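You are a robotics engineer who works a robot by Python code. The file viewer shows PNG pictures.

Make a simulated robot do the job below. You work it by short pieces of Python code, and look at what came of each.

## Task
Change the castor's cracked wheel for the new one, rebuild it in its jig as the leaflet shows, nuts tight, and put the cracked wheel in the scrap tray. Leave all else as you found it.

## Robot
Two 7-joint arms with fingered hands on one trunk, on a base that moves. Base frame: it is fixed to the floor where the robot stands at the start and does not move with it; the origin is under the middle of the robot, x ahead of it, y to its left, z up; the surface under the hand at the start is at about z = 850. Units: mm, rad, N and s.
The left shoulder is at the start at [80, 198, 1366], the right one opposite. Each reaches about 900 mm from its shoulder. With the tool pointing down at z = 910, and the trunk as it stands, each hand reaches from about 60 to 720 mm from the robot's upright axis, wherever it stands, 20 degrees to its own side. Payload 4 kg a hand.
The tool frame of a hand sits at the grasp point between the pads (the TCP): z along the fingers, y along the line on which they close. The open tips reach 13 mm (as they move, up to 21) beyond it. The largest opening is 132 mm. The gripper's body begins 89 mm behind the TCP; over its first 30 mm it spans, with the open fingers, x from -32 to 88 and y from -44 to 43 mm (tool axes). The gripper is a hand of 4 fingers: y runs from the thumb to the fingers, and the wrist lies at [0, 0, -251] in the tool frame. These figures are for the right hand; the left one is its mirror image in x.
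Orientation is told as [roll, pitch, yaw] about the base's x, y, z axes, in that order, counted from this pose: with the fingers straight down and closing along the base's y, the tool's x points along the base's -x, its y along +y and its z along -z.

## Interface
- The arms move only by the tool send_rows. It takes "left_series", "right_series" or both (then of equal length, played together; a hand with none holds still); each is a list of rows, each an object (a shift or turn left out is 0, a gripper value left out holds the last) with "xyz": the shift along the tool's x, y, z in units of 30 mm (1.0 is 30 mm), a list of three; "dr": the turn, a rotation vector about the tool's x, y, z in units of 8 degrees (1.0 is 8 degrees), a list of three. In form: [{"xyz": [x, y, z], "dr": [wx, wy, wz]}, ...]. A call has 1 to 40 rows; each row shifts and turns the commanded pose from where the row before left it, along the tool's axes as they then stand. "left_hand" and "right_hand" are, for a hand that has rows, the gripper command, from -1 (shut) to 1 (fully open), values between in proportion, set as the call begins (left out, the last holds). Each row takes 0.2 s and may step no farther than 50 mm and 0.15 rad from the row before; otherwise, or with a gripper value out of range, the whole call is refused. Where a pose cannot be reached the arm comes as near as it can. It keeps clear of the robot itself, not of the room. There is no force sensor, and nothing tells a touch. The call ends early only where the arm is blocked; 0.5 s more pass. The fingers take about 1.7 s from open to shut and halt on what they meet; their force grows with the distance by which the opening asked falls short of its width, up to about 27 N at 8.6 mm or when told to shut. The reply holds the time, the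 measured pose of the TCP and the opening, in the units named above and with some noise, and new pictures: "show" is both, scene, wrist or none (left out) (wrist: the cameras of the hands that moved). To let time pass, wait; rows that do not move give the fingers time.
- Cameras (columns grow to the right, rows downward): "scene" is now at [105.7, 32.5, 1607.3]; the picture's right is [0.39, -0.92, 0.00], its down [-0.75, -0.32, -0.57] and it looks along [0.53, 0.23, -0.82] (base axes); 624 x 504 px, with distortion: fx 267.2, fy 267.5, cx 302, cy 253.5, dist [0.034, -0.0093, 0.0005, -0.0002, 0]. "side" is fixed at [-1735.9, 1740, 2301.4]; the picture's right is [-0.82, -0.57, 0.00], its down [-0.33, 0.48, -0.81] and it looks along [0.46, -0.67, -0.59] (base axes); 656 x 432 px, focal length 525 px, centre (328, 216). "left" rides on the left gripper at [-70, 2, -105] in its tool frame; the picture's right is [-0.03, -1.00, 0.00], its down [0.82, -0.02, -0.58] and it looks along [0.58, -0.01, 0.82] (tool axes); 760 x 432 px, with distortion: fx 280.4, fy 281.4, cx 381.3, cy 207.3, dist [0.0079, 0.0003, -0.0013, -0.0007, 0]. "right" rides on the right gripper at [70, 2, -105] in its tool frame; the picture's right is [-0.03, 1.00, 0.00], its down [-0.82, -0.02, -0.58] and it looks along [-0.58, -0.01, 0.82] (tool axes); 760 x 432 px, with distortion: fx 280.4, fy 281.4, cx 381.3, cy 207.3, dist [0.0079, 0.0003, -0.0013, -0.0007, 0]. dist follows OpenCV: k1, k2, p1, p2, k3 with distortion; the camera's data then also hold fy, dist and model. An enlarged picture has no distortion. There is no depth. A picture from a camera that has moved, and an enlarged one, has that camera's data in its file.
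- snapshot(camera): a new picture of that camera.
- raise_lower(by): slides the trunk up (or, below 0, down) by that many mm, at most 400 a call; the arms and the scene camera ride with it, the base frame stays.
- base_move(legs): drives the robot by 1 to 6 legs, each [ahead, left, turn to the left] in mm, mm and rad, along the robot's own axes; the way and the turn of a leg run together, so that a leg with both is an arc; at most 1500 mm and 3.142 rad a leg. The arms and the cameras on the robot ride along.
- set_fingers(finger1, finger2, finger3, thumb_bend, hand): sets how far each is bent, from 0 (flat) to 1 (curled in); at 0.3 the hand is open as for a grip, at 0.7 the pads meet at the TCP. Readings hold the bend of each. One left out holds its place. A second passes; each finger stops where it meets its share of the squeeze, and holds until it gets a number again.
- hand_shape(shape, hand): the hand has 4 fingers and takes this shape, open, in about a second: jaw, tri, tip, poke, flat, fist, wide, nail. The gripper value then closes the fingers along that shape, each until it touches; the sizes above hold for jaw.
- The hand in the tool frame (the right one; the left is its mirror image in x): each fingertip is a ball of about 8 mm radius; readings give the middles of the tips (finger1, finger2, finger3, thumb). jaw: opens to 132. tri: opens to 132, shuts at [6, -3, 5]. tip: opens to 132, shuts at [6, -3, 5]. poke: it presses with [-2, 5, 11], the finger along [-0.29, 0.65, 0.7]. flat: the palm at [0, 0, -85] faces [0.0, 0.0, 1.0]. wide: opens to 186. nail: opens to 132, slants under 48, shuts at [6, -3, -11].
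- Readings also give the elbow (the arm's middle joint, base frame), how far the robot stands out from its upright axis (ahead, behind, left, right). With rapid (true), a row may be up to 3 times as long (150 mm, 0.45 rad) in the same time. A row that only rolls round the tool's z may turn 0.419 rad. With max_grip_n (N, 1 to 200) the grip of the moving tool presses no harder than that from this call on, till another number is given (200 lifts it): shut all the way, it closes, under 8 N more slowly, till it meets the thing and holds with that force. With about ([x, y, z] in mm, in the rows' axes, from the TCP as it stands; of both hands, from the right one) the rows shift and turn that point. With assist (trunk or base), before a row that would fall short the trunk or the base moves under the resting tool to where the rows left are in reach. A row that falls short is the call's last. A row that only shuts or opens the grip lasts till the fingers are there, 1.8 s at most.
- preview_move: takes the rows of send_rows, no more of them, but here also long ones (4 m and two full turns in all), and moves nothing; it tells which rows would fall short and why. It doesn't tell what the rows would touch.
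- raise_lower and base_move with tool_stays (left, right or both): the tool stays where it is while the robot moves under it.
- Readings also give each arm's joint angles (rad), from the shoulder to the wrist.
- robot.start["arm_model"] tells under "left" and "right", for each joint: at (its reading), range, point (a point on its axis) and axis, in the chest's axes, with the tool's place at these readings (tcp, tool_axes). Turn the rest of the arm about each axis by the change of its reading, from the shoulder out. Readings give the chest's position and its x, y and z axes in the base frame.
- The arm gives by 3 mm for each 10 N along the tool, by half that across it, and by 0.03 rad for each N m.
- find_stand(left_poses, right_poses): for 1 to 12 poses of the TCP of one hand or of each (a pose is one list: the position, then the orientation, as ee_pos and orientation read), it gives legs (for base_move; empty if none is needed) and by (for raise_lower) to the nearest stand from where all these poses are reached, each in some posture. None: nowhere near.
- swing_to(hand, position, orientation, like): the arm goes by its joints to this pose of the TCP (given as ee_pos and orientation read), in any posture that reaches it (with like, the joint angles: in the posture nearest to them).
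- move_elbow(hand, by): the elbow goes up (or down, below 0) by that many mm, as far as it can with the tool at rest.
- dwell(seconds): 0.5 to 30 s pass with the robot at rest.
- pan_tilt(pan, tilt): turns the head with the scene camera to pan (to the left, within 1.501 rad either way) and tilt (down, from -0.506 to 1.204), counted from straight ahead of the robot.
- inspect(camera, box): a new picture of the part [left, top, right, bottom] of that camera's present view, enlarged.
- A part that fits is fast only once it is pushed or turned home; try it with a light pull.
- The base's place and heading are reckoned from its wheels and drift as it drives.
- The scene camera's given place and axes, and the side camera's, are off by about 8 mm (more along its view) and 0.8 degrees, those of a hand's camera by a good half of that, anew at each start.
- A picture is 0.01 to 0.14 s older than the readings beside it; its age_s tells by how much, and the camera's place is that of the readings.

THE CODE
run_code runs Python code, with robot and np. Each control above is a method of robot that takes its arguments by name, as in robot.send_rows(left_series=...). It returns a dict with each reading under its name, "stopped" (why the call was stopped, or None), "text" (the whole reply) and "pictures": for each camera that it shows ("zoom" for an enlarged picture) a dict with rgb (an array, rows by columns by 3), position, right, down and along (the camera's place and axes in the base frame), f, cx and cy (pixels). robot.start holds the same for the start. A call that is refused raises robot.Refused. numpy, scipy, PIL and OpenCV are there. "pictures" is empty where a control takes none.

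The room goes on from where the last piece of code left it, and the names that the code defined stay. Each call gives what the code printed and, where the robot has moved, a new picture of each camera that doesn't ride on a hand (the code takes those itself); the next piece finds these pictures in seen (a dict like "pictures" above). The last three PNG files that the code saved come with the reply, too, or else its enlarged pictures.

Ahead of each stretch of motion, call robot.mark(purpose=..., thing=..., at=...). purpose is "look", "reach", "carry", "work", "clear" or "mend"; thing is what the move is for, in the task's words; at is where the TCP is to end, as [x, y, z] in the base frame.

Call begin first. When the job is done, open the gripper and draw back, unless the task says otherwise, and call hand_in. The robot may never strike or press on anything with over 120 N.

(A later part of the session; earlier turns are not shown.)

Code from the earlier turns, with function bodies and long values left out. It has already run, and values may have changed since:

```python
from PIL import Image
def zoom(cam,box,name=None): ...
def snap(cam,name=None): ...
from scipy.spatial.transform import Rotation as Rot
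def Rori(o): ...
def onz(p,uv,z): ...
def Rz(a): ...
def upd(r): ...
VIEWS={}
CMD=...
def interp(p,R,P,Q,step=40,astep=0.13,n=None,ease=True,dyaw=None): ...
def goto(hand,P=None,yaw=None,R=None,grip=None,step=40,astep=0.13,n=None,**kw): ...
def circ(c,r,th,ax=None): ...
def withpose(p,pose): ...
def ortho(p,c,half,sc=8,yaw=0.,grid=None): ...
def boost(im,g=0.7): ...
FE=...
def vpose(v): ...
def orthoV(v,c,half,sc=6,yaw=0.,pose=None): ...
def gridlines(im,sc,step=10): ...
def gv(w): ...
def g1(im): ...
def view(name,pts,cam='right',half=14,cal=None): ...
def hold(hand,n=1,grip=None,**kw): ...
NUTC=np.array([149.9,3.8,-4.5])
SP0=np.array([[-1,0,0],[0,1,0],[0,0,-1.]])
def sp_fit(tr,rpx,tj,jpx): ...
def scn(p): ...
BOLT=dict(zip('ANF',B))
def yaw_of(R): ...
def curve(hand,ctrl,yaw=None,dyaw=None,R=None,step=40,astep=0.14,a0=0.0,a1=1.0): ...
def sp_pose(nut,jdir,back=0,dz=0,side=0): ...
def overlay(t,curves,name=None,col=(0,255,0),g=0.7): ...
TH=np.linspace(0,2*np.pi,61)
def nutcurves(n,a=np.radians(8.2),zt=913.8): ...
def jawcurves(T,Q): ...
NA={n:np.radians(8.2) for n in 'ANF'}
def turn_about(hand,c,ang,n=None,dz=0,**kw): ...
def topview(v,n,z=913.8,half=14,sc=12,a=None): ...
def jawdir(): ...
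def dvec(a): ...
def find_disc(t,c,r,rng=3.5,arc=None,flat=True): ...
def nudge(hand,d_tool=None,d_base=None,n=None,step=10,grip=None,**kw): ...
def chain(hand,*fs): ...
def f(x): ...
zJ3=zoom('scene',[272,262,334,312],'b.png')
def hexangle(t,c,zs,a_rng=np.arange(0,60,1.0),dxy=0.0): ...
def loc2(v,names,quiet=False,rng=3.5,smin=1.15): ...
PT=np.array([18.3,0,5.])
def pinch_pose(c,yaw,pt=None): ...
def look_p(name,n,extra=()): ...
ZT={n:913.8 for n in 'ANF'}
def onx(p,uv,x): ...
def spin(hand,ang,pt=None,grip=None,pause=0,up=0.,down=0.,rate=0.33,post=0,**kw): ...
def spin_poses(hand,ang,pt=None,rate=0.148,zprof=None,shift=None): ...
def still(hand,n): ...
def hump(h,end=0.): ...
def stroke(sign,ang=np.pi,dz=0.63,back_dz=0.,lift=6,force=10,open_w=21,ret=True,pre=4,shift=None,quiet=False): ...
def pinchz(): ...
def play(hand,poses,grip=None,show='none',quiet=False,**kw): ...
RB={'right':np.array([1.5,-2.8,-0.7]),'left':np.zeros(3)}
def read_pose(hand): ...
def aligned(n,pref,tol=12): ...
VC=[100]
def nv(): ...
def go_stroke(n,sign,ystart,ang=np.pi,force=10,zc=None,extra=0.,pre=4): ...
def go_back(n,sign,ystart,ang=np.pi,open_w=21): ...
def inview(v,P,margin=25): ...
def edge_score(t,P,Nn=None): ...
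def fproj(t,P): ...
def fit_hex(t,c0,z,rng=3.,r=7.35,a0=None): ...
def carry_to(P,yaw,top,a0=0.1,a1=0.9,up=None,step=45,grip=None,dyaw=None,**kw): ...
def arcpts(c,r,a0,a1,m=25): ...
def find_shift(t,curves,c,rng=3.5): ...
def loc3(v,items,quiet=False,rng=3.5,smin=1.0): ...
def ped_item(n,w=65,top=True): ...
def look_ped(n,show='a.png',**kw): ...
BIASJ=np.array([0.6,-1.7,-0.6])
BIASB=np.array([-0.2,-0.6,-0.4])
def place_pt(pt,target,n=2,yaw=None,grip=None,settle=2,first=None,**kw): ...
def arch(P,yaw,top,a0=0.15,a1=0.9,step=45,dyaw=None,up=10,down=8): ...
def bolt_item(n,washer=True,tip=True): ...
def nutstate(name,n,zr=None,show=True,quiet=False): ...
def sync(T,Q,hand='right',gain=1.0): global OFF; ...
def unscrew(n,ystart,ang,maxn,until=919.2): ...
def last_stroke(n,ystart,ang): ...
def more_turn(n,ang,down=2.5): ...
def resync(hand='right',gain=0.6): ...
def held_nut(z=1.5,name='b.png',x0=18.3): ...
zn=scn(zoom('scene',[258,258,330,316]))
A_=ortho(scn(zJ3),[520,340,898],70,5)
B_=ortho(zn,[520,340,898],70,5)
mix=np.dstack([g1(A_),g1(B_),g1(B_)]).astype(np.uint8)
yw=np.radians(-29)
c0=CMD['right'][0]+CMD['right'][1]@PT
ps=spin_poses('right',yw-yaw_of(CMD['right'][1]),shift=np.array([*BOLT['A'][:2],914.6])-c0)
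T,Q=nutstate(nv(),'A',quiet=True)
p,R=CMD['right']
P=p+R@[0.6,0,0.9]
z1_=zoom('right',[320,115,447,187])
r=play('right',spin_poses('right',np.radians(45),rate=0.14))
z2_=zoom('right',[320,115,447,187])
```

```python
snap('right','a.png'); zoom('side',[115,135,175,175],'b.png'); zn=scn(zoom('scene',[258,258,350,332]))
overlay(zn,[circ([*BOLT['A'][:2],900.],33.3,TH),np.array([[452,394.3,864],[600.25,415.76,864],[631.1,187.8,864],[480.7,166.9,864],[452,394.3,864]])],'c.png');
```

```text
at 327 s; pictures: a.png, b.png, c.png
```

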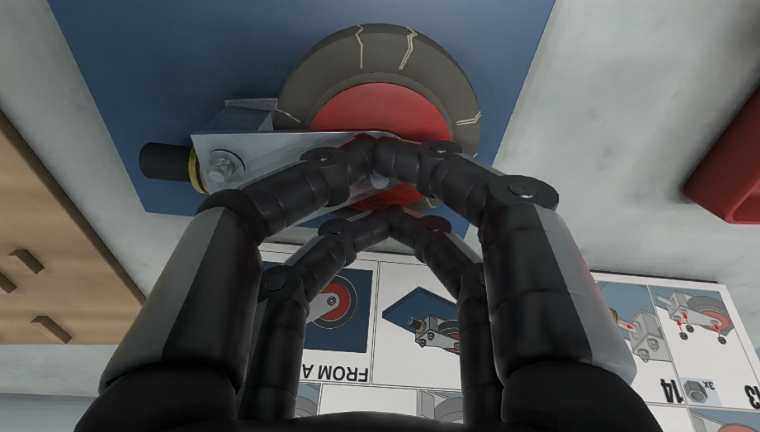

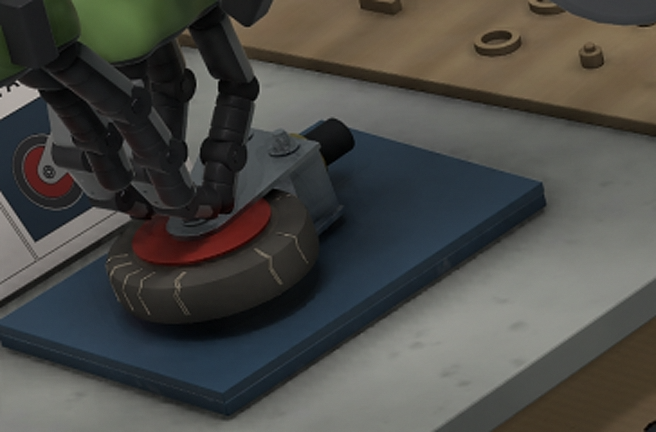

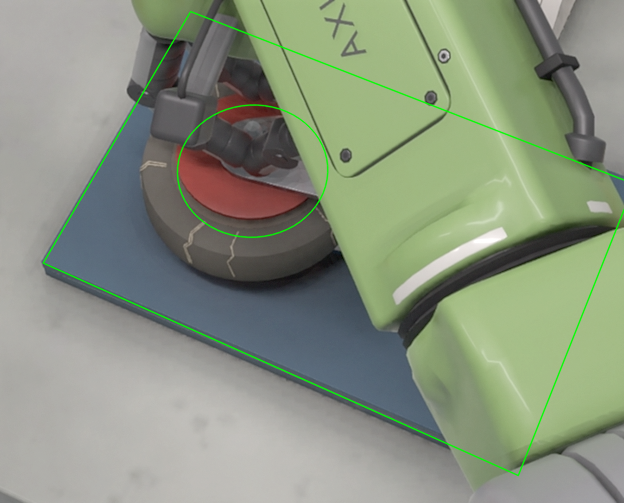

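```python
r=play('right',still('right',4),grip=gv(23)); print(r['right_fingertips'])
T,Q=nutstate(nv(),'A',zr=np.arange(913,915,.15))
zoom('side',[115,135,175,175],'b.png'); zn=scn(zoom('scene',[258,258,330,316]))
A_=ortho(scn(zJ3),[520,340,898],70,4); B_=ortho(zn,[520,340,898],70,4)
Image.fromarray(boost(np.hstack([B_,np.dstack([g1(A_),g1(B_),g1(B_)]).astype(np.uint8)]))).save('c.png')
```

```text
t 328.2 r [543.7 334.5 920.2] err [ 0.2 -0.2  1.6] rot [-1.  4.  5.] w 22.2 j7 1.511  
[[17.7, 20.1, 5.8], [-17.7, 19.4, 4.8], [-17.9, -19.7, 5.8], [18.8, -20.3, 4.9]]
w133 TCP [543.32 335.72 919.69] off [-0.16  1.03  1.05] bias [ 1.57 -1.47 -0.06] res [('bA', 2.3, [-0.0, 0.2])]
hex score 2.3 angle 34 top 914.90 nut centre in tool [18.  -1.4  8.1] found [2.3]
at 328 s; pictures: scene, side, a.png, b.png, c.png
```

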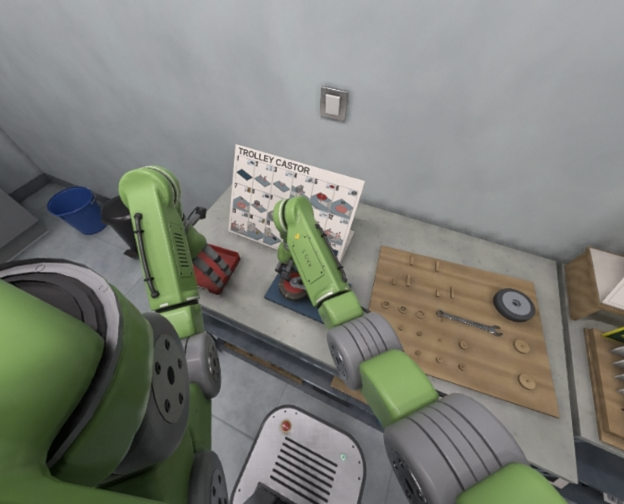

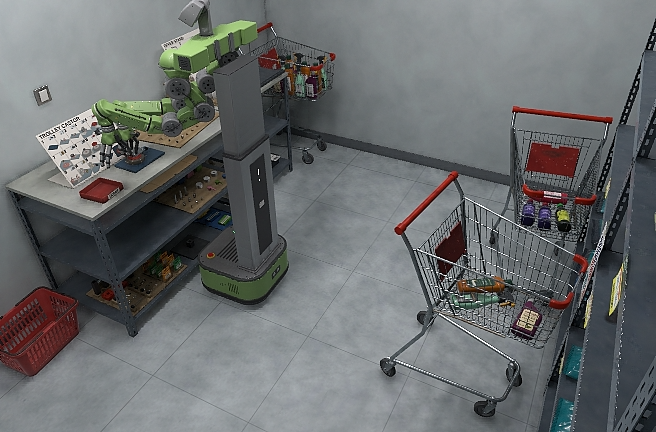

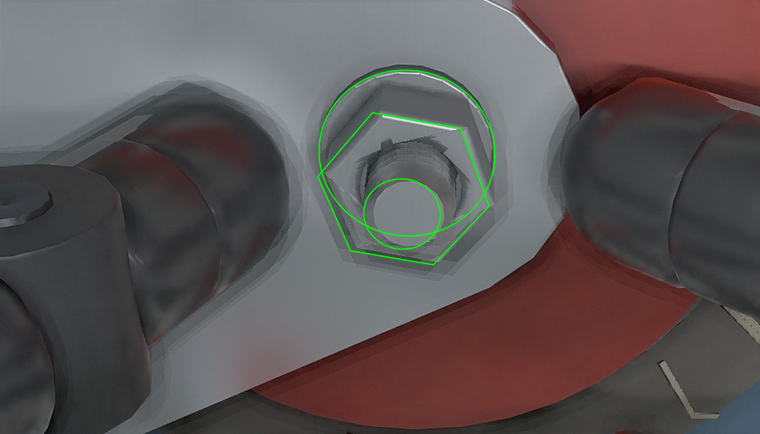

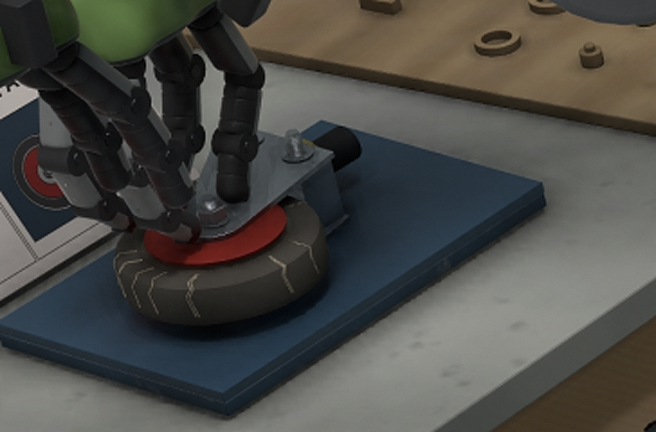

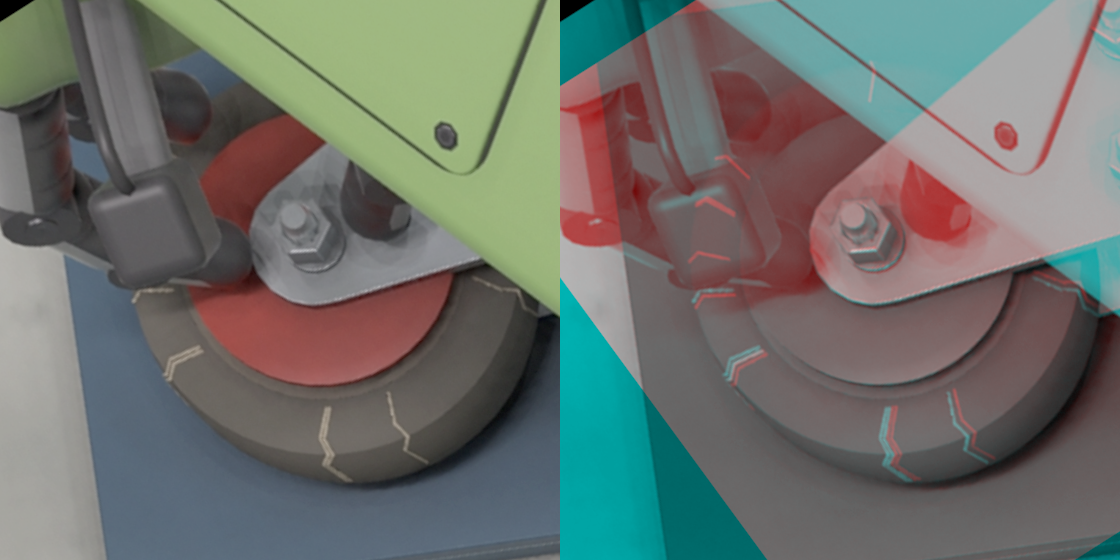

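```python
sync(T,Q,gain=0.7); ZT['A']=914.3; NA['A']=np.radians(33.5)
zsp=scn(zoom('scene',[425,295,515,355],'a.png'))
robot.mark(purpose='mend',thing='spanner',at=[696,-117,873])
r=nudge('right',d_base=[0,-5,45],n=2)
r=upd(robot.hand_shape(shape='jaw',hand='right'))
```

```text
t 329.3 r [541.4 332.9 960.9] err [-2.   2.5 -3.5] rot [2. 1. 1.] w 22.9 j7 1.381
at 330 s; pictures: scene, side, a.png
```

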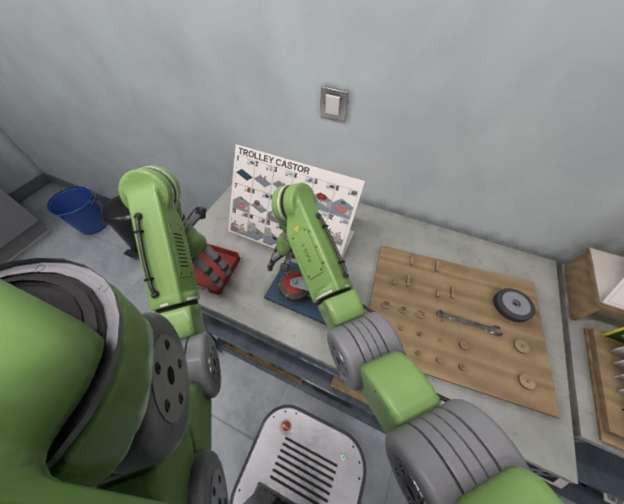

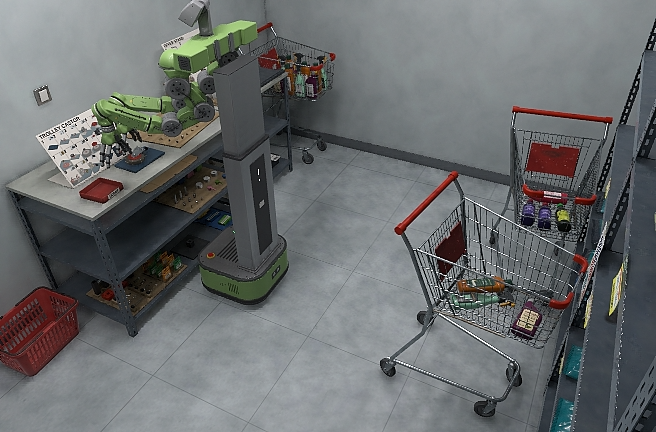

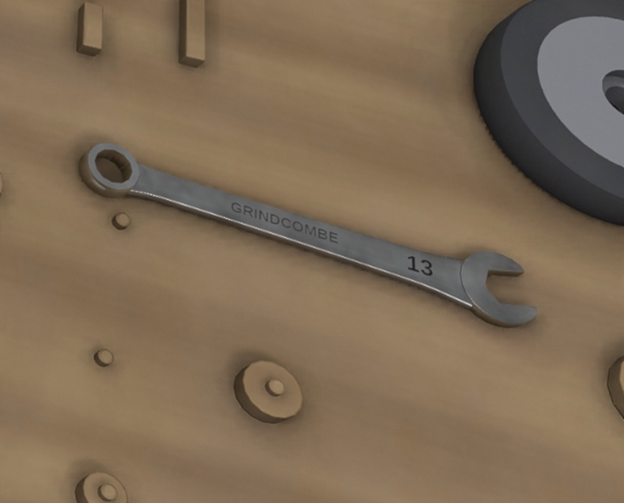

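```python
print('pA check',onz(zsp,(122,219),863.3),FE['pA'][0])
rg=onz(zsp,(113,166),869.2); t13=onz(zsp,(420,266),865.3); print(rg,t13)
YS=np.arctan2(*(t13-rg)[1::-1])-1.1/118; print(YS)
uS=dvec(YS); G=rg+49*uS+0.6*dvec(YS+np.pi/2); G[2]=873
resync(gain=0.3)
ps=curve('right',[CMD['right'][0]+[20,-150,15],G+[-20,70,110],G+[0,0,22]],yaw=YS,step=45)
r=play('right',ps+[ps[-1]]*2,grip=gv(28),max_grip_n=200)
def look_spanner():
    v=nv(); view(v,[rg,FE['pA'][0],FE['pB'][0]],half=14)
    T,Q=loc2(v,['pA','pB'],smin=0.8); pose=vpose(v)
    t=withpose(VIEWS[v]['tiles'][0],pose); uv,s=find_disc(t,rg,10.05,flat=False); ring=onz(t,uv,869.2); print('ring',ring,s)
    f=withpose(VIEWS[v]['full'],pose); c=ring+75*uS
    im=orthoV(v,[c[0],c[1],866],100,6,YS+np.pi/2)[480:720]; Image.fromarray(gridlines(boost(im),6)).save('a.png')
    return T,Q,ring
BIAS=BIASB; T,Q,ring=look_spanner()
```

```text
pA check [668.97 -80.91 863.3 ] [667.79 -83.18 863.24]
[686.08 -69.89 869.2 ] [ 711.88 -186.18  865.3 ]
-1.3617518010925782
t 333.9 r [ 697.8 -117.4  894.2] err [ 0.9  0.3 -0.8] rot [ 5. -1.  2.] w 28.2 j7 2.044  
w134 TCP [ 697.02 -116.95  894.28] off [ 0.19  0.75 -0.72] rot [ 6.  0. -0.] bias [-0.2 -0.6 -0.4] res []
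ring [685.63 -69.21 869.2 ] 2.307166326727297
at 334 s; pictures: scene, side, a.png
```

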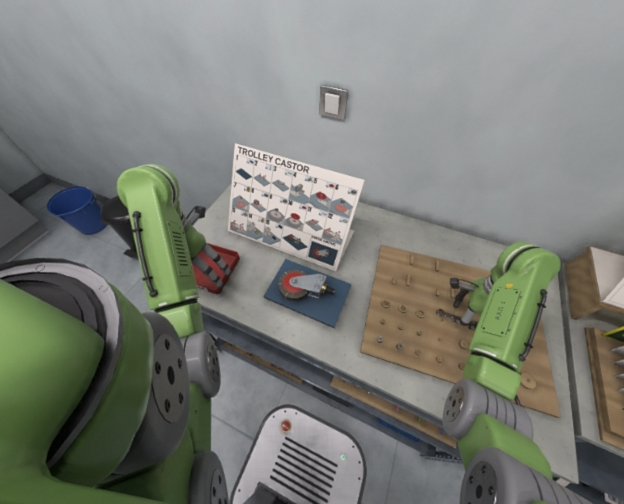

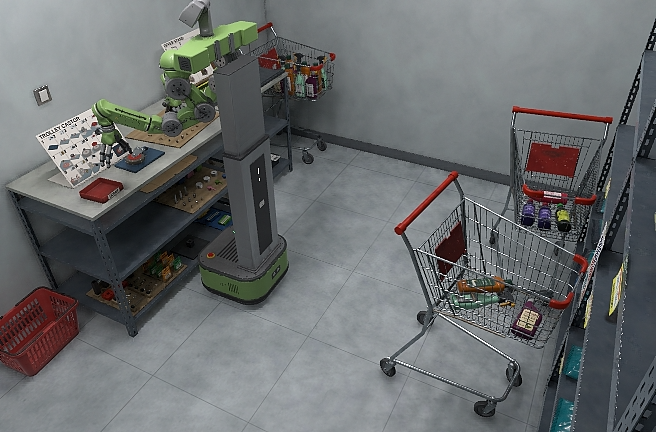

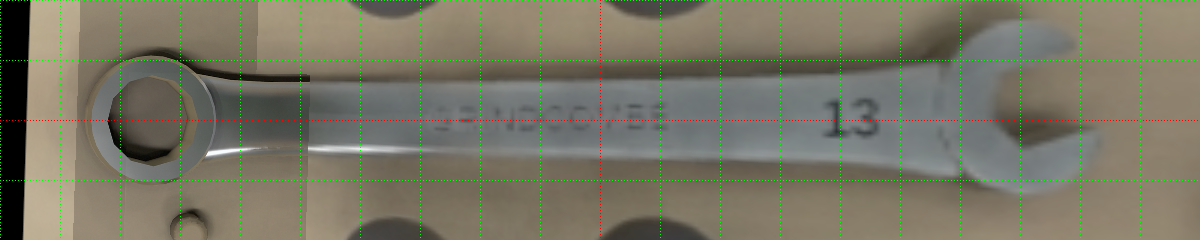

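```python
sync(T,Q,gain=0.7)
G=ring+49*uS+0.5*dvec(YS+np.pi/2); G[2]=872.0
r=goto('right',G,yaw=YS,n=3)
r=hold('right',1,grip=-1); r=hold('right',2); print(r['right_fingertips'])
r=goto('right',CMD['right'][0]+[0,0,24],n=3); print(r['right_fingertips'])
zd=zoom('right',[305,25,435,99]); zc=zoom('right',[320,270,450,344]); snap('right','a.png')
Image.fromarray(boost(np.vstack([zd['rgb'],zc['rgb']]),0.6)).save('b.png')
```

```text
t 334.9 r [ 697.2 -118.5  873. ] err [ 0.9 -1.4  1. ] rot [-1. -3.  3.] w 28.6 j7 2.122  
t 336.6 r [ 699.4 -117.6  874.5] err [ 3.1 -0.5  2.5] rot [-3. -6.  2.] w 7.0 j7 2.122  
t 337.5 r [ 699.4 -117.6  874.8] err [ 3.1 -0.5  2.8] rot [-1. -5.  2.] w 6.6 j7 2.121  
[[17.5, 7.7, 4.2], [-18.0, 7.0, 4.1], [-18.9, -10.1, 4.3], [18.2, -7.3, 3.3]]
t 338.6 r [ 697.8 -118.6  894.6] err [ 1.5 -1.5 -1.4] rot [ 1. -1.  5.] w 5.3 j7 2.035  
[[17.5, 7.7, 4.2], [-18.0, 7.0, 4.1], [-18.2, -10.2, 4.6], [18.2, -7.3, 3.3]]
at 339 s; pictures: scene, side, a.png, b.png
```

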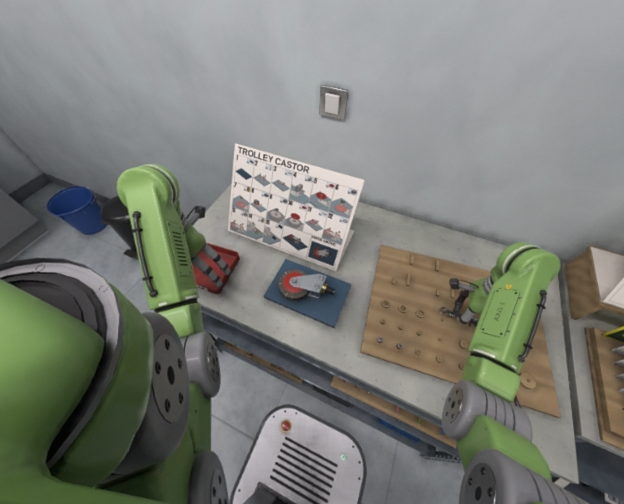

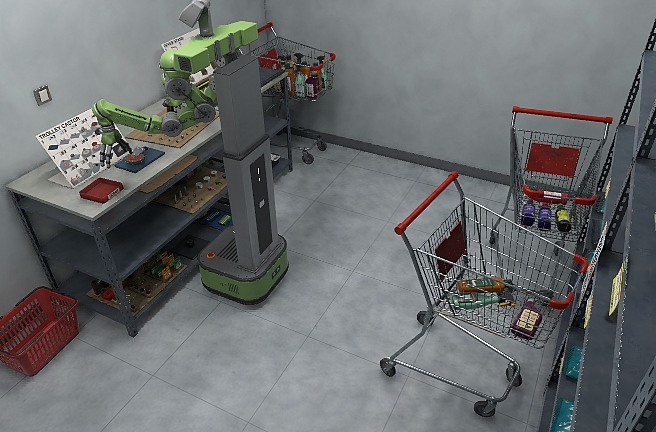

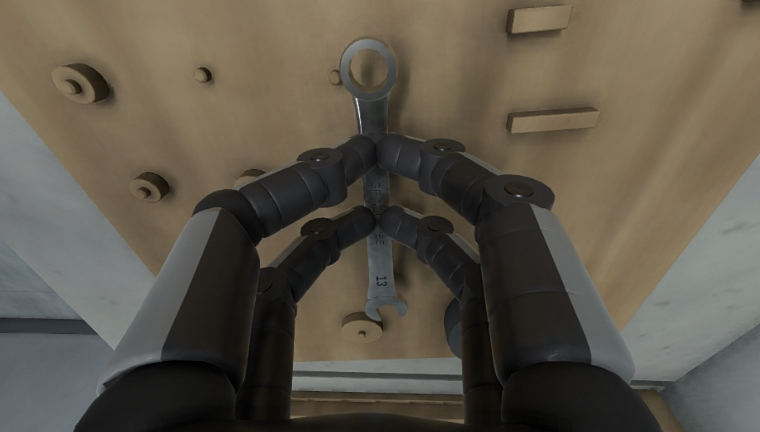

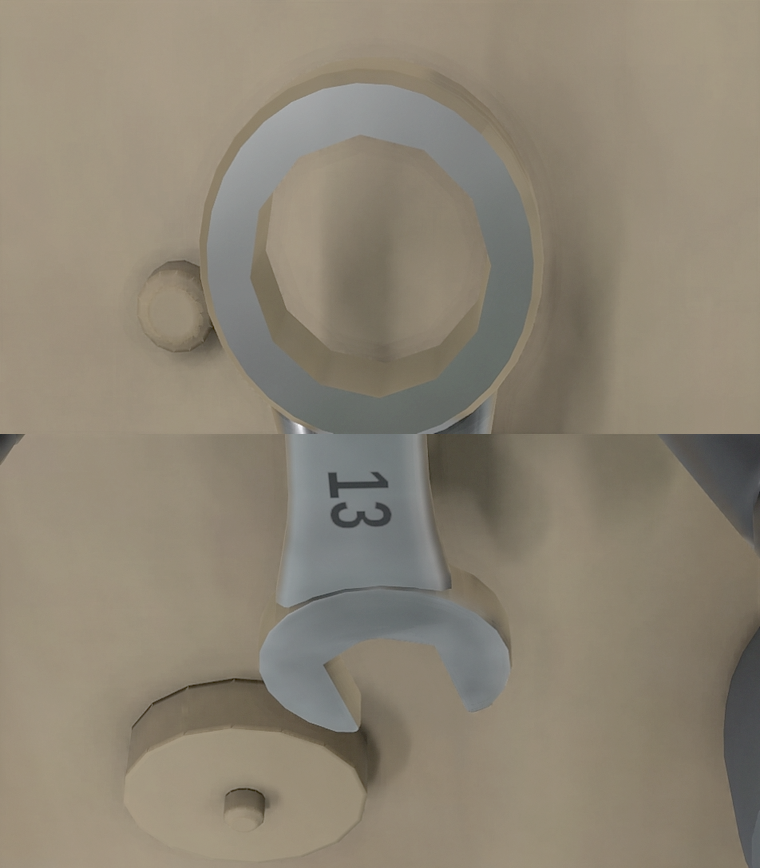

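```python
ringpx=np.array([(360,134),(425,150),(473,201),(491,264),(477,329),(437,378),(379,397),(320,384),(273,342),(250,277),(258,209),(299,156)],float)
jawpx=np.array([(469,278),(435,212),(322,229),(358,293)],float)
SPt,SPR=sp_fit(zd,ringpx,zc,jawpx); NUTT=SPR@NUTC+SPt
JAWA=np.radians(15.4)-Rot.from_matrix(SPR@SP0).as_rotvec()[2]; ZN=912.0
def look_sp(name,n,others=(),show=True):
    view(name,[BOLT[k]-[0,0,4] for k in list(others)+[n]])
    T,Q=loc2(name,['b'+k for k in list(others)+[n]]); pose=vpose(name)
    t=withpose(VIEWS[name]['tiles'][-1],pose)
    if show: overlay(t,nutcurves(n,NA[n],ZT[n])+jawcurves(T,Q),'a.png')
    e=T+Q@NUTT-[*BOLT[n][:2],ZN]; j=jawdir(); print('jaw along %.1f side %.1f up %.1f'%(e@dvec(j),e@dvec(j+np.pi/2),e[2]))
    return T,Q
jd=np.radians(33.5); OFF=np.zeros(3); P,Q=sp_pose('A',jd,back=24,dz=5)
robot.mark(purpose='carry',thing='spanner to the axle nut',at=P.tolist())
p=CMD['right'][0]
ps=curve('right',[p+[0,0,80],P+[60,-130,70],P+[-8,-5,35],P],yaw=jd-JAWA,a0=0.05,a1=0.85)
J=np.array([a+b@NUTT for a,b in ps]); print(np.c_[J,np.array([a for a,b in ps])].round(0)[-9:])
r=play('right',ps+[ps[-1]]*2)
BIAS=BIASJ; T,Q=look_sp(nv(),'A')
```

```text
ring [48.66 -1.83  6.74] rot deg [0.22 0.86 0.06] rms 1.8722294172691891 nut centre in tool [-101.16    1.78   13.51] sd [0.09 0.04 0.5  0.87 0.17 0.05]
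[[642.  29. 960. 549.  69. 973.]
 [626.  69. 961. 529.  97. 975.]
 [608. 111. 961. 508. 125. 975.]
 [589. 153. 960. 488. 153. 974.]
 [569. 195. 958. 469. 181. 971.]
 [547. 237. 954. 450. 209. 967.]
 [526. 273. 946. 430. 240. 960.]
 [509. 305. 932. 413. 272. 946.]
 [506. 316. 917. 411. 283. 931.]]
t 343.1 r [411.5 279.9 926.9] err [ 0.6 -2.9 -3.6] rot [-1. -3.  2.] w 5.4 j7 1.333  
w135 TCP [412.62 279.14 927.98] off [ 1.79 -3.72 -2.53] rot [-0. -2.  3.] bias [ 1.22 -0.89  0.44] res [('bA', 2.5, [0.2, 0.3])]
jaw along -24.5 side -3.8 up 2.7
at 343 s; pictures: scene, side, a.png
```

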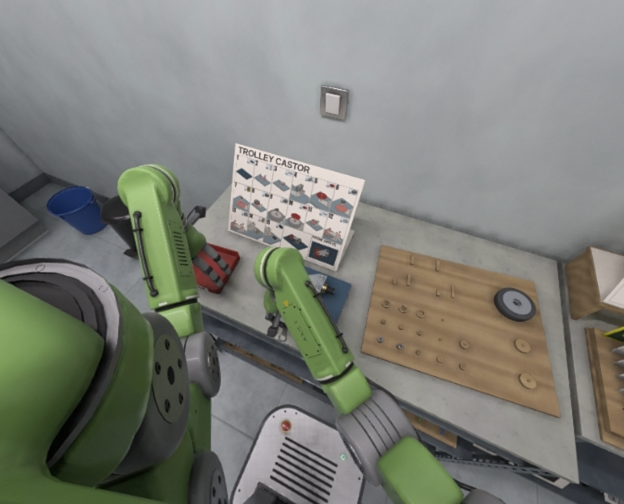

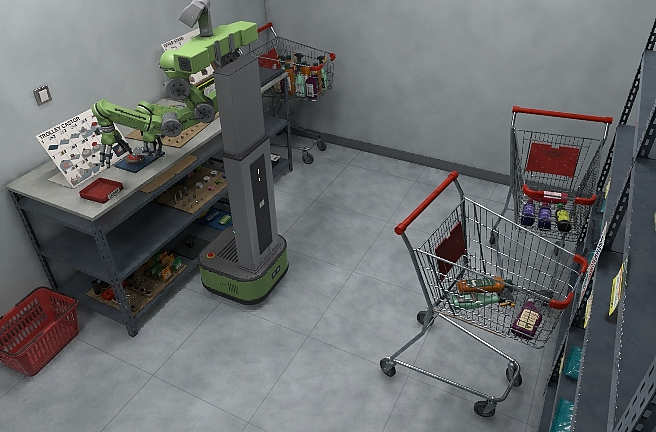

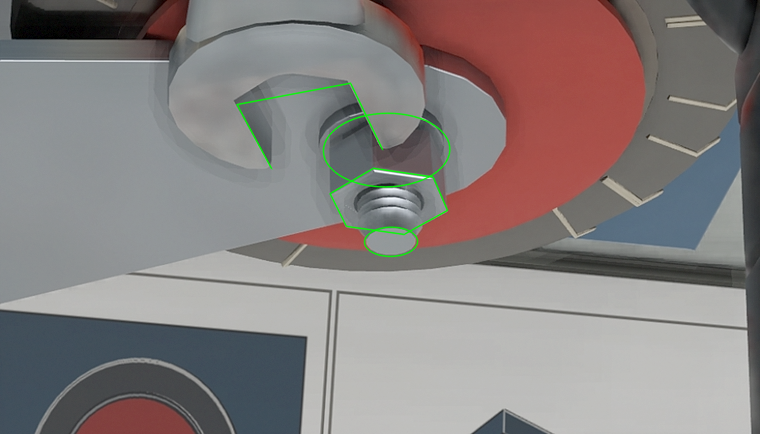

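```python
robot.mark(purpose='work',thing='loosen the axle nut',at=sp_pose('A',jd)[0].tolist())
sync(T,Q,gain=0.85); P,Q=sp_pose('A',jd,back=18,dz=0.3)
r=play('right',interp(*CMD['right'],P,Q,n=2)+[(P,Q)]*2)
T,Q=look_sp(nv(),'A')
```

```text
t 344.0 r [414.1 287.2 925.5] err [-1.8  1.  -0.3] rot [-1. -3.  2.] w 5.4 j7 1.36  
w136 TCP [415.08 285.79 925.94] off [-0.76 -0.39  0.13] rot [-2. -3.  2.] bias [ 0.83 -2.37 -0.59] res [('bA', 2.5, [-0.2, 0.0])]
jaw along -18.8 side 0.3 up 0.6
at 344 s; pictures: scene, side, a.png
```

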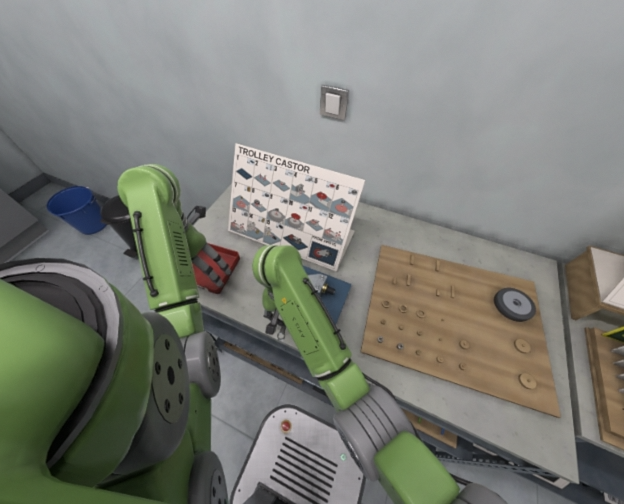

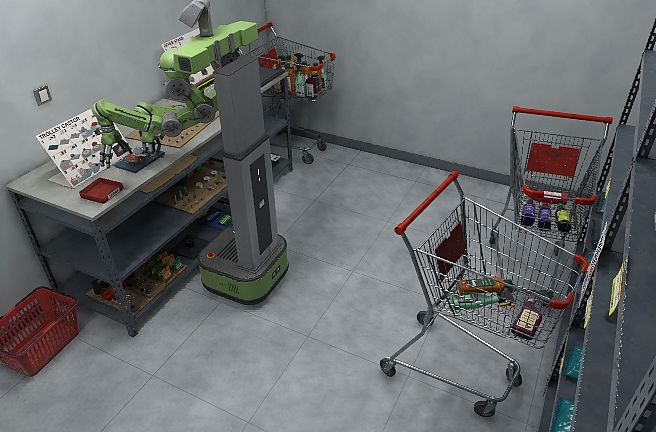

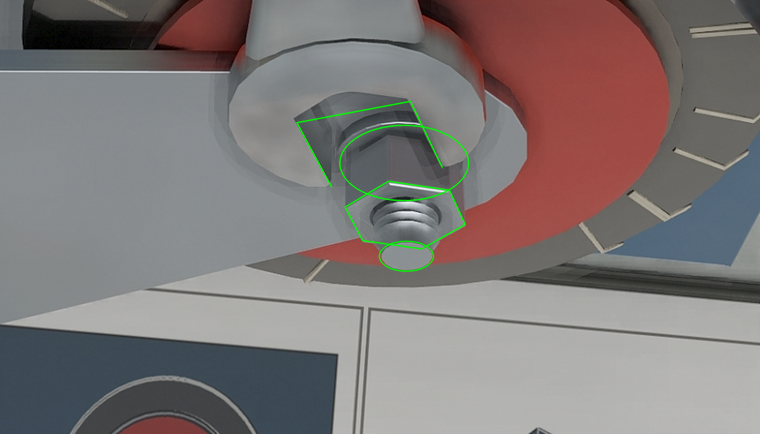

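```python
sync(T,Q,gain=0.7); P,Q=sp_pose('A',jd,back=8,dz=0)
r=play('right',interp(*CMD['right'],P,Q,n=3)+[(P,Q)])
T,Q=look_sp(nv(),'A')
```

```text
t 345.0 r [423.2 293.5 925.6] err [-1.   1.8  0.1] rot [-4.  1. -2.] w 5.4 j7 1.374  
w137 TCP [423.8  292.67 925.5 ] off [-0.37  0.97 -0.01] rot [-3.  1. -5.] bias [ 0.66 -2.77 -0.98] res [('bA', 2.4, [-0.3, -0.2])]
jaw along -7.9 side 0.5 up -0.2
at 345 s; pictures: scene, side, a.png
```

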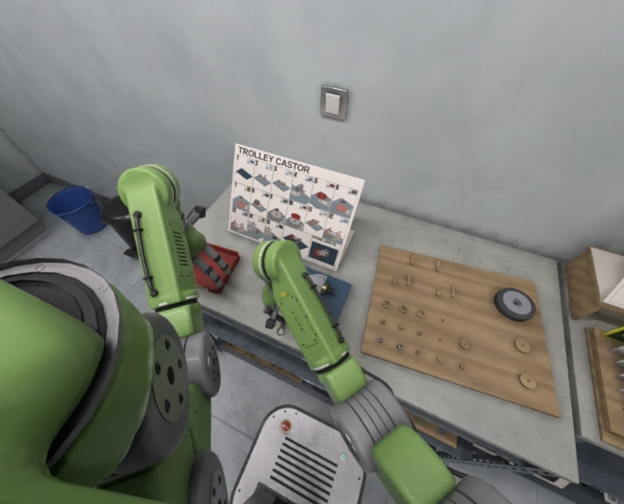

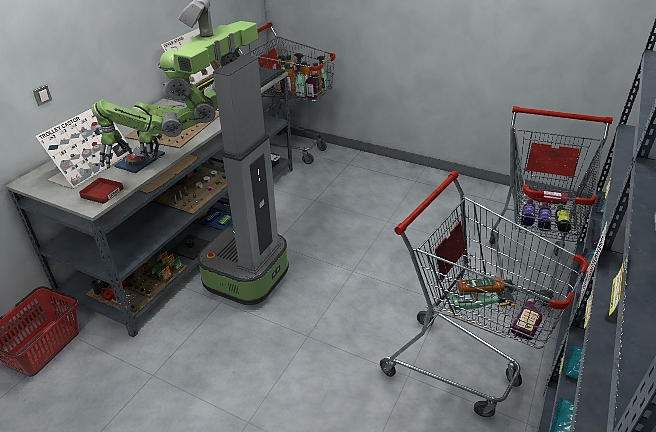

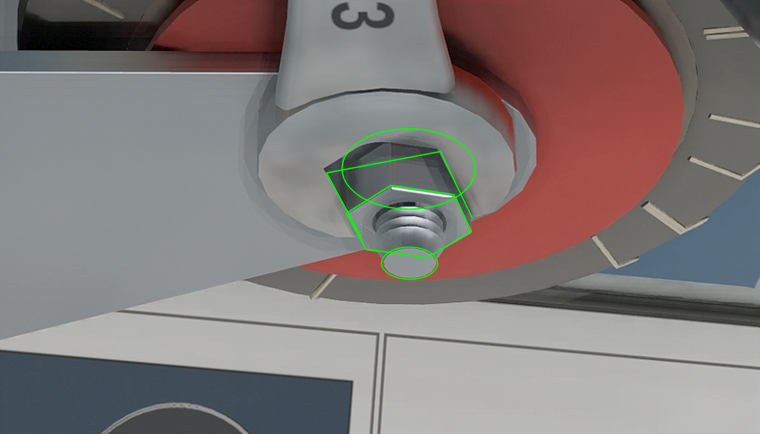

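```python
sync(T,Q,gain=0.5); P,Q=sp_pose('A',jd,back=1.2,dz=0)
PIV=np.array([*BOLT['A'][:2],0]); ps=interp(*CMD['right'],P,Q,n=2)
for a in (3,6.5,10):
    A=Rz(np.radians(a)); ps.append((PIV+A@(P-PIV),A@Q))
r=play('right',ps); print(r['right_fingertips'])
T,Q=look_sp(nv(),'A'); v='w%d'%VC[0]
Image.fromarray(np.hstack([topview(k,'A',914.3) for k in ['w137',v]])).save('b.png')
```

```text
t 346.7 r [437.2 280.  925. ] err [-0.   0.8 -0.5] rot [ 5.  1. -1.] w 5.4 j7 1.168  
[[17.5, 7.7, 4.2], [-18.0, 7.0, 4.1], [-18.2, -10.2, 4.6], [18.2, -7.3, 3.3]]
w138 TCP [436.24 279.82 924.47] off [-0.96  0.62 -1.04] rot [ 7. -1. -2.] bias [ 0.95 -1.6  -0.1 ] res [('bA', 2.1, [-0.0, 0.2])]
jaw along -1.4 side 1.0 up -0.6
at 347 s; pictures: scene, side, a.png, b.png
```

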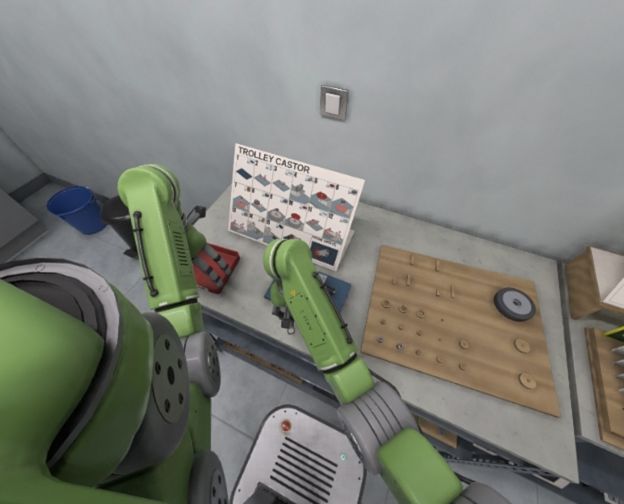

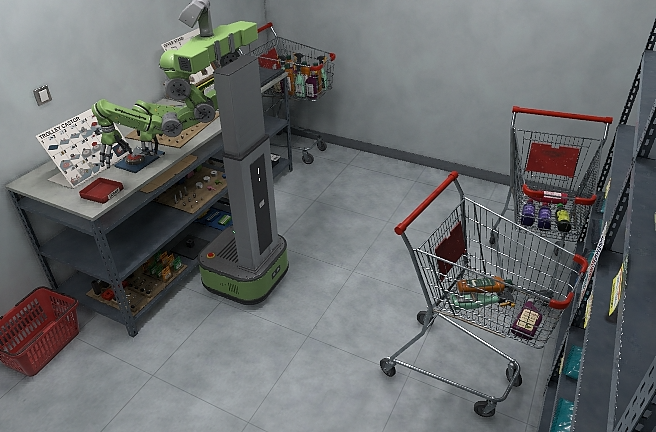

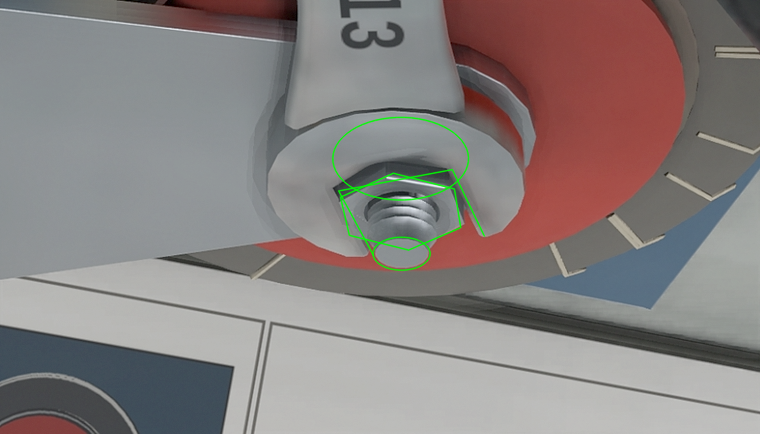

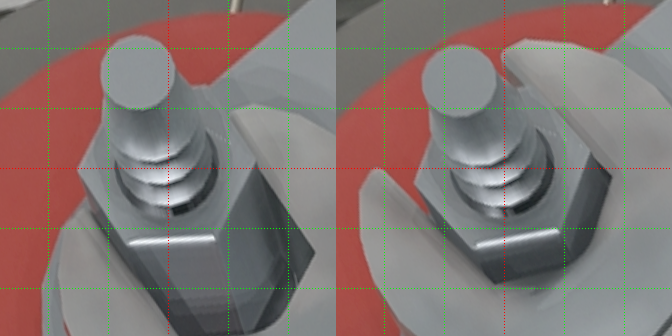

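```python
r=turn_about('right',PIV,np.radians(46),n=10,dz=0.4); print(r['right_fingertips'])
NA['A']=np.radians(33.5+54)
T,Q=look_sp(nv(),'A')
```

```text
t 349.0 r [501.4 231.1 927. ] err [0.9 0.8 1.1] rot [-4.  1.  3.] w 5.4 j7 0.227  
[[17.5, 7.7, 4.2], [-18.0, 7.0, 4.1], [-18.2, -10.2, 4.6], [18.2, -7.3, 3.3]]
w139 TCP [500.32 230.39 925.71] off [-0.19  0.06 -0.2 ] rot [-3.  2.  3.] bias [ 0.4  -2.7  -1.68] res [('bA', 2.0, [-0.0, -0.3])]
jaw along -1.1 side 0.5 up -0.1
at 349 s; pictures: scene, side, a.png
```

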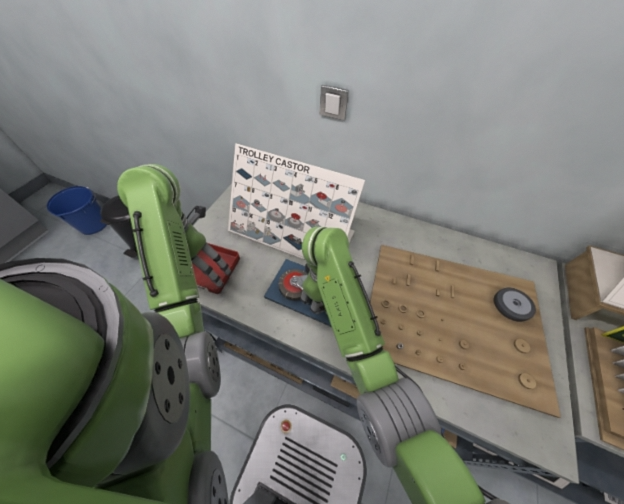

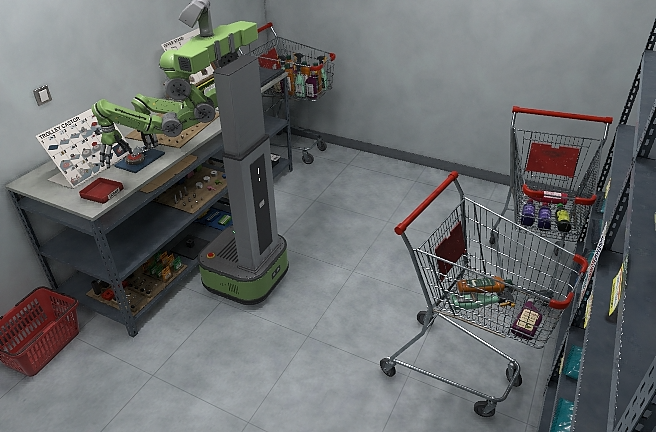

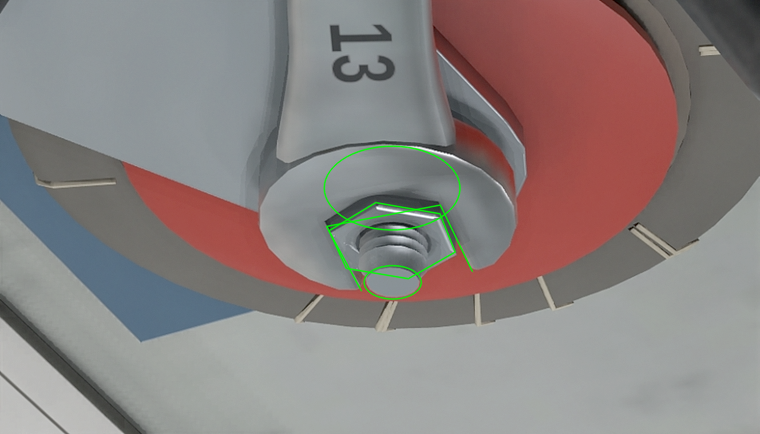

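```python
YS0=-1.407; RING0=FE['sr'][0].copy()
def spanner_home():
    Qh=Rori([0,0,YS0+Rot.from_matrix(SPR@SP0).as_rotvec()[2]]); Ph=RING0-Qh@SPt
    robot.mark(purpose='carry',thing='spanner back to the board',at=Ph.tolist())
    p,R=CMD['right']; d=dvec(jawdir())
    ps=chain('right',lambda:interp(p,R,p-20*d,R,n=2),lambda:curve('right',[p-30*d+[0,0,60],Ph+[-40,90,90],Ph+[0,0,45],Ph+[0,0,10]],yaw=yaw_of(Qh),a0=0.12,a1=0.9))
    r=play('right',ps+[ps[-1]]); T,Q=read_pose('right'); T=T-RB['right']+[0.3,-0.8,0]; sync(T,Q,gain=0.7)
    r=goto('right',Ph+[0,0,-0.3],R=Qh,n=2)
    robot.mark(purpose='clear',thing='spanner',at=(Ph+[0,0,50]).tolist())
    r=play('right',still('right',3),grip=gv(26)); return r
sync(T,Q,gain=0.5); r=spanner_home(); snap('right','a.png');
```

```text
t 355.2 r [ 696.1 -115.1  884.9] err [-1.7  1.8 -1.1] rot [ 1. -5.  3.] w 5.4 j7 2.131  
t 355.9 r [ 699.8 -117.2  876.4] err [ 2.  -0.3  0.7] rot [ 0. -3. -6.] w 5.4 j7 2.173  
t 357.2 r [ 698.8 -117.6  874.3] err [ 1.  -0.7 -1.4] rot [ 5. -0. -5.] w 25.8 j7 2.173
at 357 s; pictures: scene, side, a.png
```

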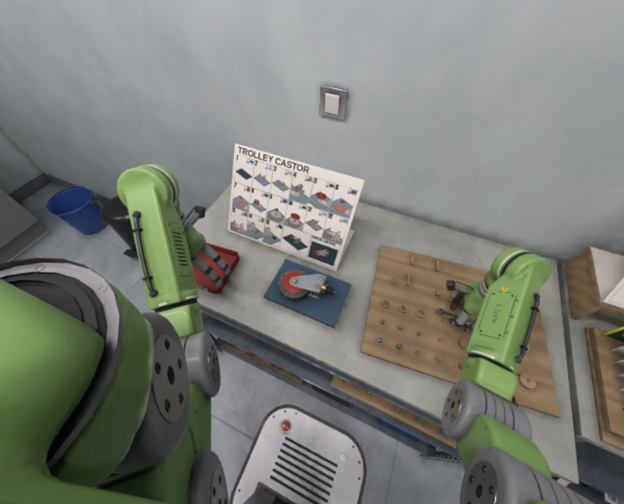

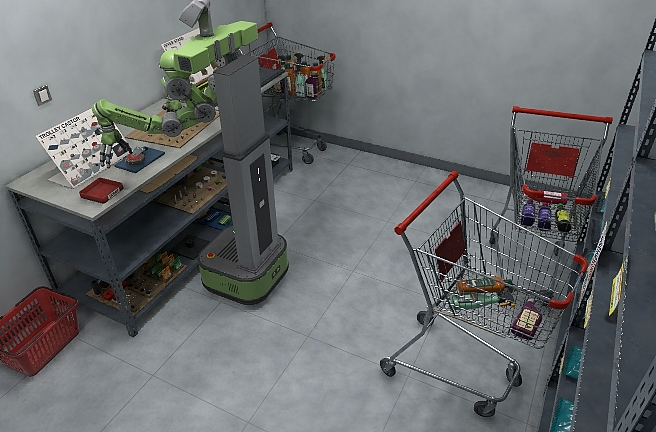

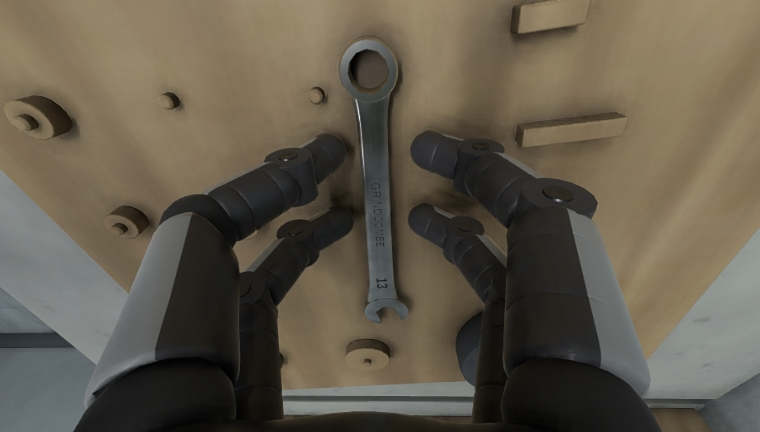

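```python
robot.mark(purpose='reach',thing='axle nut',at=[542,320,920])
ZT['A']=914.5
P,Q=pinch_pose([*BOLT['A'][:2],923],np.radians(-32))
ps=arch(P,np.radians(-32),962)
r=play('right',ps+[ps[-1]]*2,grip=gv(22))
BIAS=BIASJ; T,Q=nutstate(nv(),'A',zr=np.arange(913.5,914.8,.15),show=False); sync(T,Q,gain=0.8)
yw=aligned('A',np.radians(-32))
r=place_pt(PT,[*BOLT['A'][:2],914.7],n=2,settle=1,yaw=yw,first=-2)
T,Q=nutstate(nv(),'A',zr=np.arange(913.5,914.8,.15))
```

```text
t 361.5 r [545.  318.1 927.1] err [ 3.1 -1.5 -0.9] rot [-1.  3. -6.] w 22.1 j7 2.258  
w140 TCP [544.04 318.08 927.18] off [ 2.11 -1.55 -0.82] bias [ 0.63 -2.   -0.52] res [('bA', 2.5, [-0.1, 0.1])]
hex score 2.4 angle 29 top 914.80 nut centre in tool [20.8  0.1 15.7] found [2.5]
t 362.5 r [543.7 321.6 920.1] err [1.6 1.7 0.4] rot [ 2. -2.  0.] w 22.1 j7 2.265  
w141 TCP [543.45 320.18 920.78] off [1.36 0.27 1.08] bias [ 0.55 -1.91 -0.56] res [('bA', 2.3, [-0.1, 0.0])]
hex score 2.4 angle 27 top 914.65 nut centre in tool [19.3 -1.   9.4] found [2.3]
at 363 s; pictures: scene, side, a.png
```

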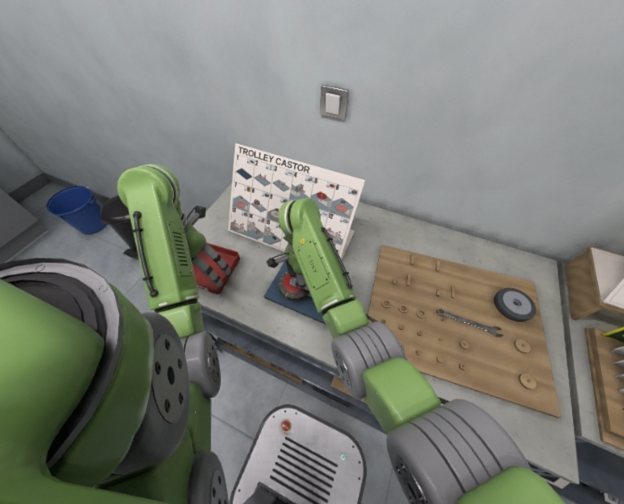

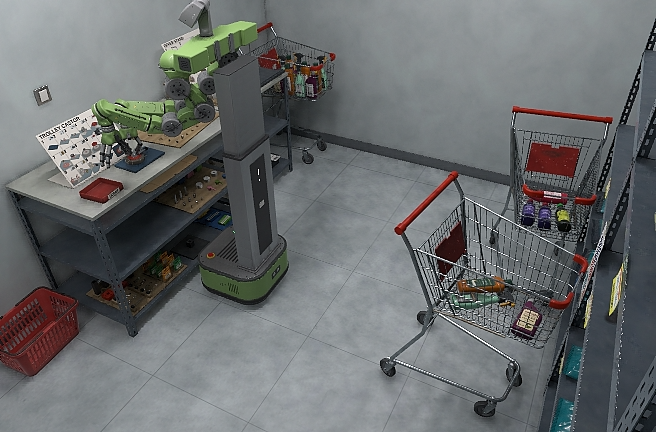

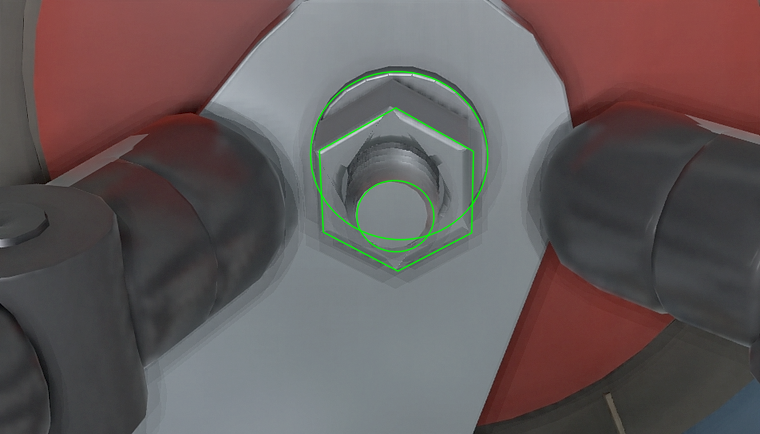

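```python
sync(T,Q,gain=0.8); ZT['A']=914.5
robot.mark(purpose='work',thing='unscrew the axle nut',at=CMD['right'][0].tolist())
P,Q=pinch_pose([*BOLT['A'][:2],914.6],aligned('A',np.radians(-32)))
r=play('right',[(P,Q)]*6,grip=-1,max_grip_n=8); print(r['right_fingertips'])
z1_=zoom('right',[320,115,447,187])
r=play('right',spin_poses('right',np.radians(25),rate=0.14)); print(r['right_fingertips'])
z2_=zoom('right',[320,115,447,187])
Image.fromarray(boost(np.hstack([z1_['rgb'][:,120:560],z2_['rgb'][:,120:560]]))).save('a.png')
```

```text
t 364.3 r [544.  320.6 921.4] err [2.2 1.3 1.8] rot [ 1. -2. -1.] w 7.9 j7 2.293  
[[18.1, 11.0, 5.0], [-18.4, 4.8, 4.3], [-18.2, -5.6, 4.0], [18.7, -12.2, 3.5]]
t 365.8 r [546.5 325.9 920.7] err [ 2.  -0.9  1.1] rot [ 2. -3. -0.] w 6.5 j7 1.888  
[[18.1, 11.0, 5.0], [-18.4, 4.8, 4.3], [-18.2, -5.6, 4.0], [19.9, -13.4, 5.3]]
at 366 s; pictures: scene, side, a.png
```

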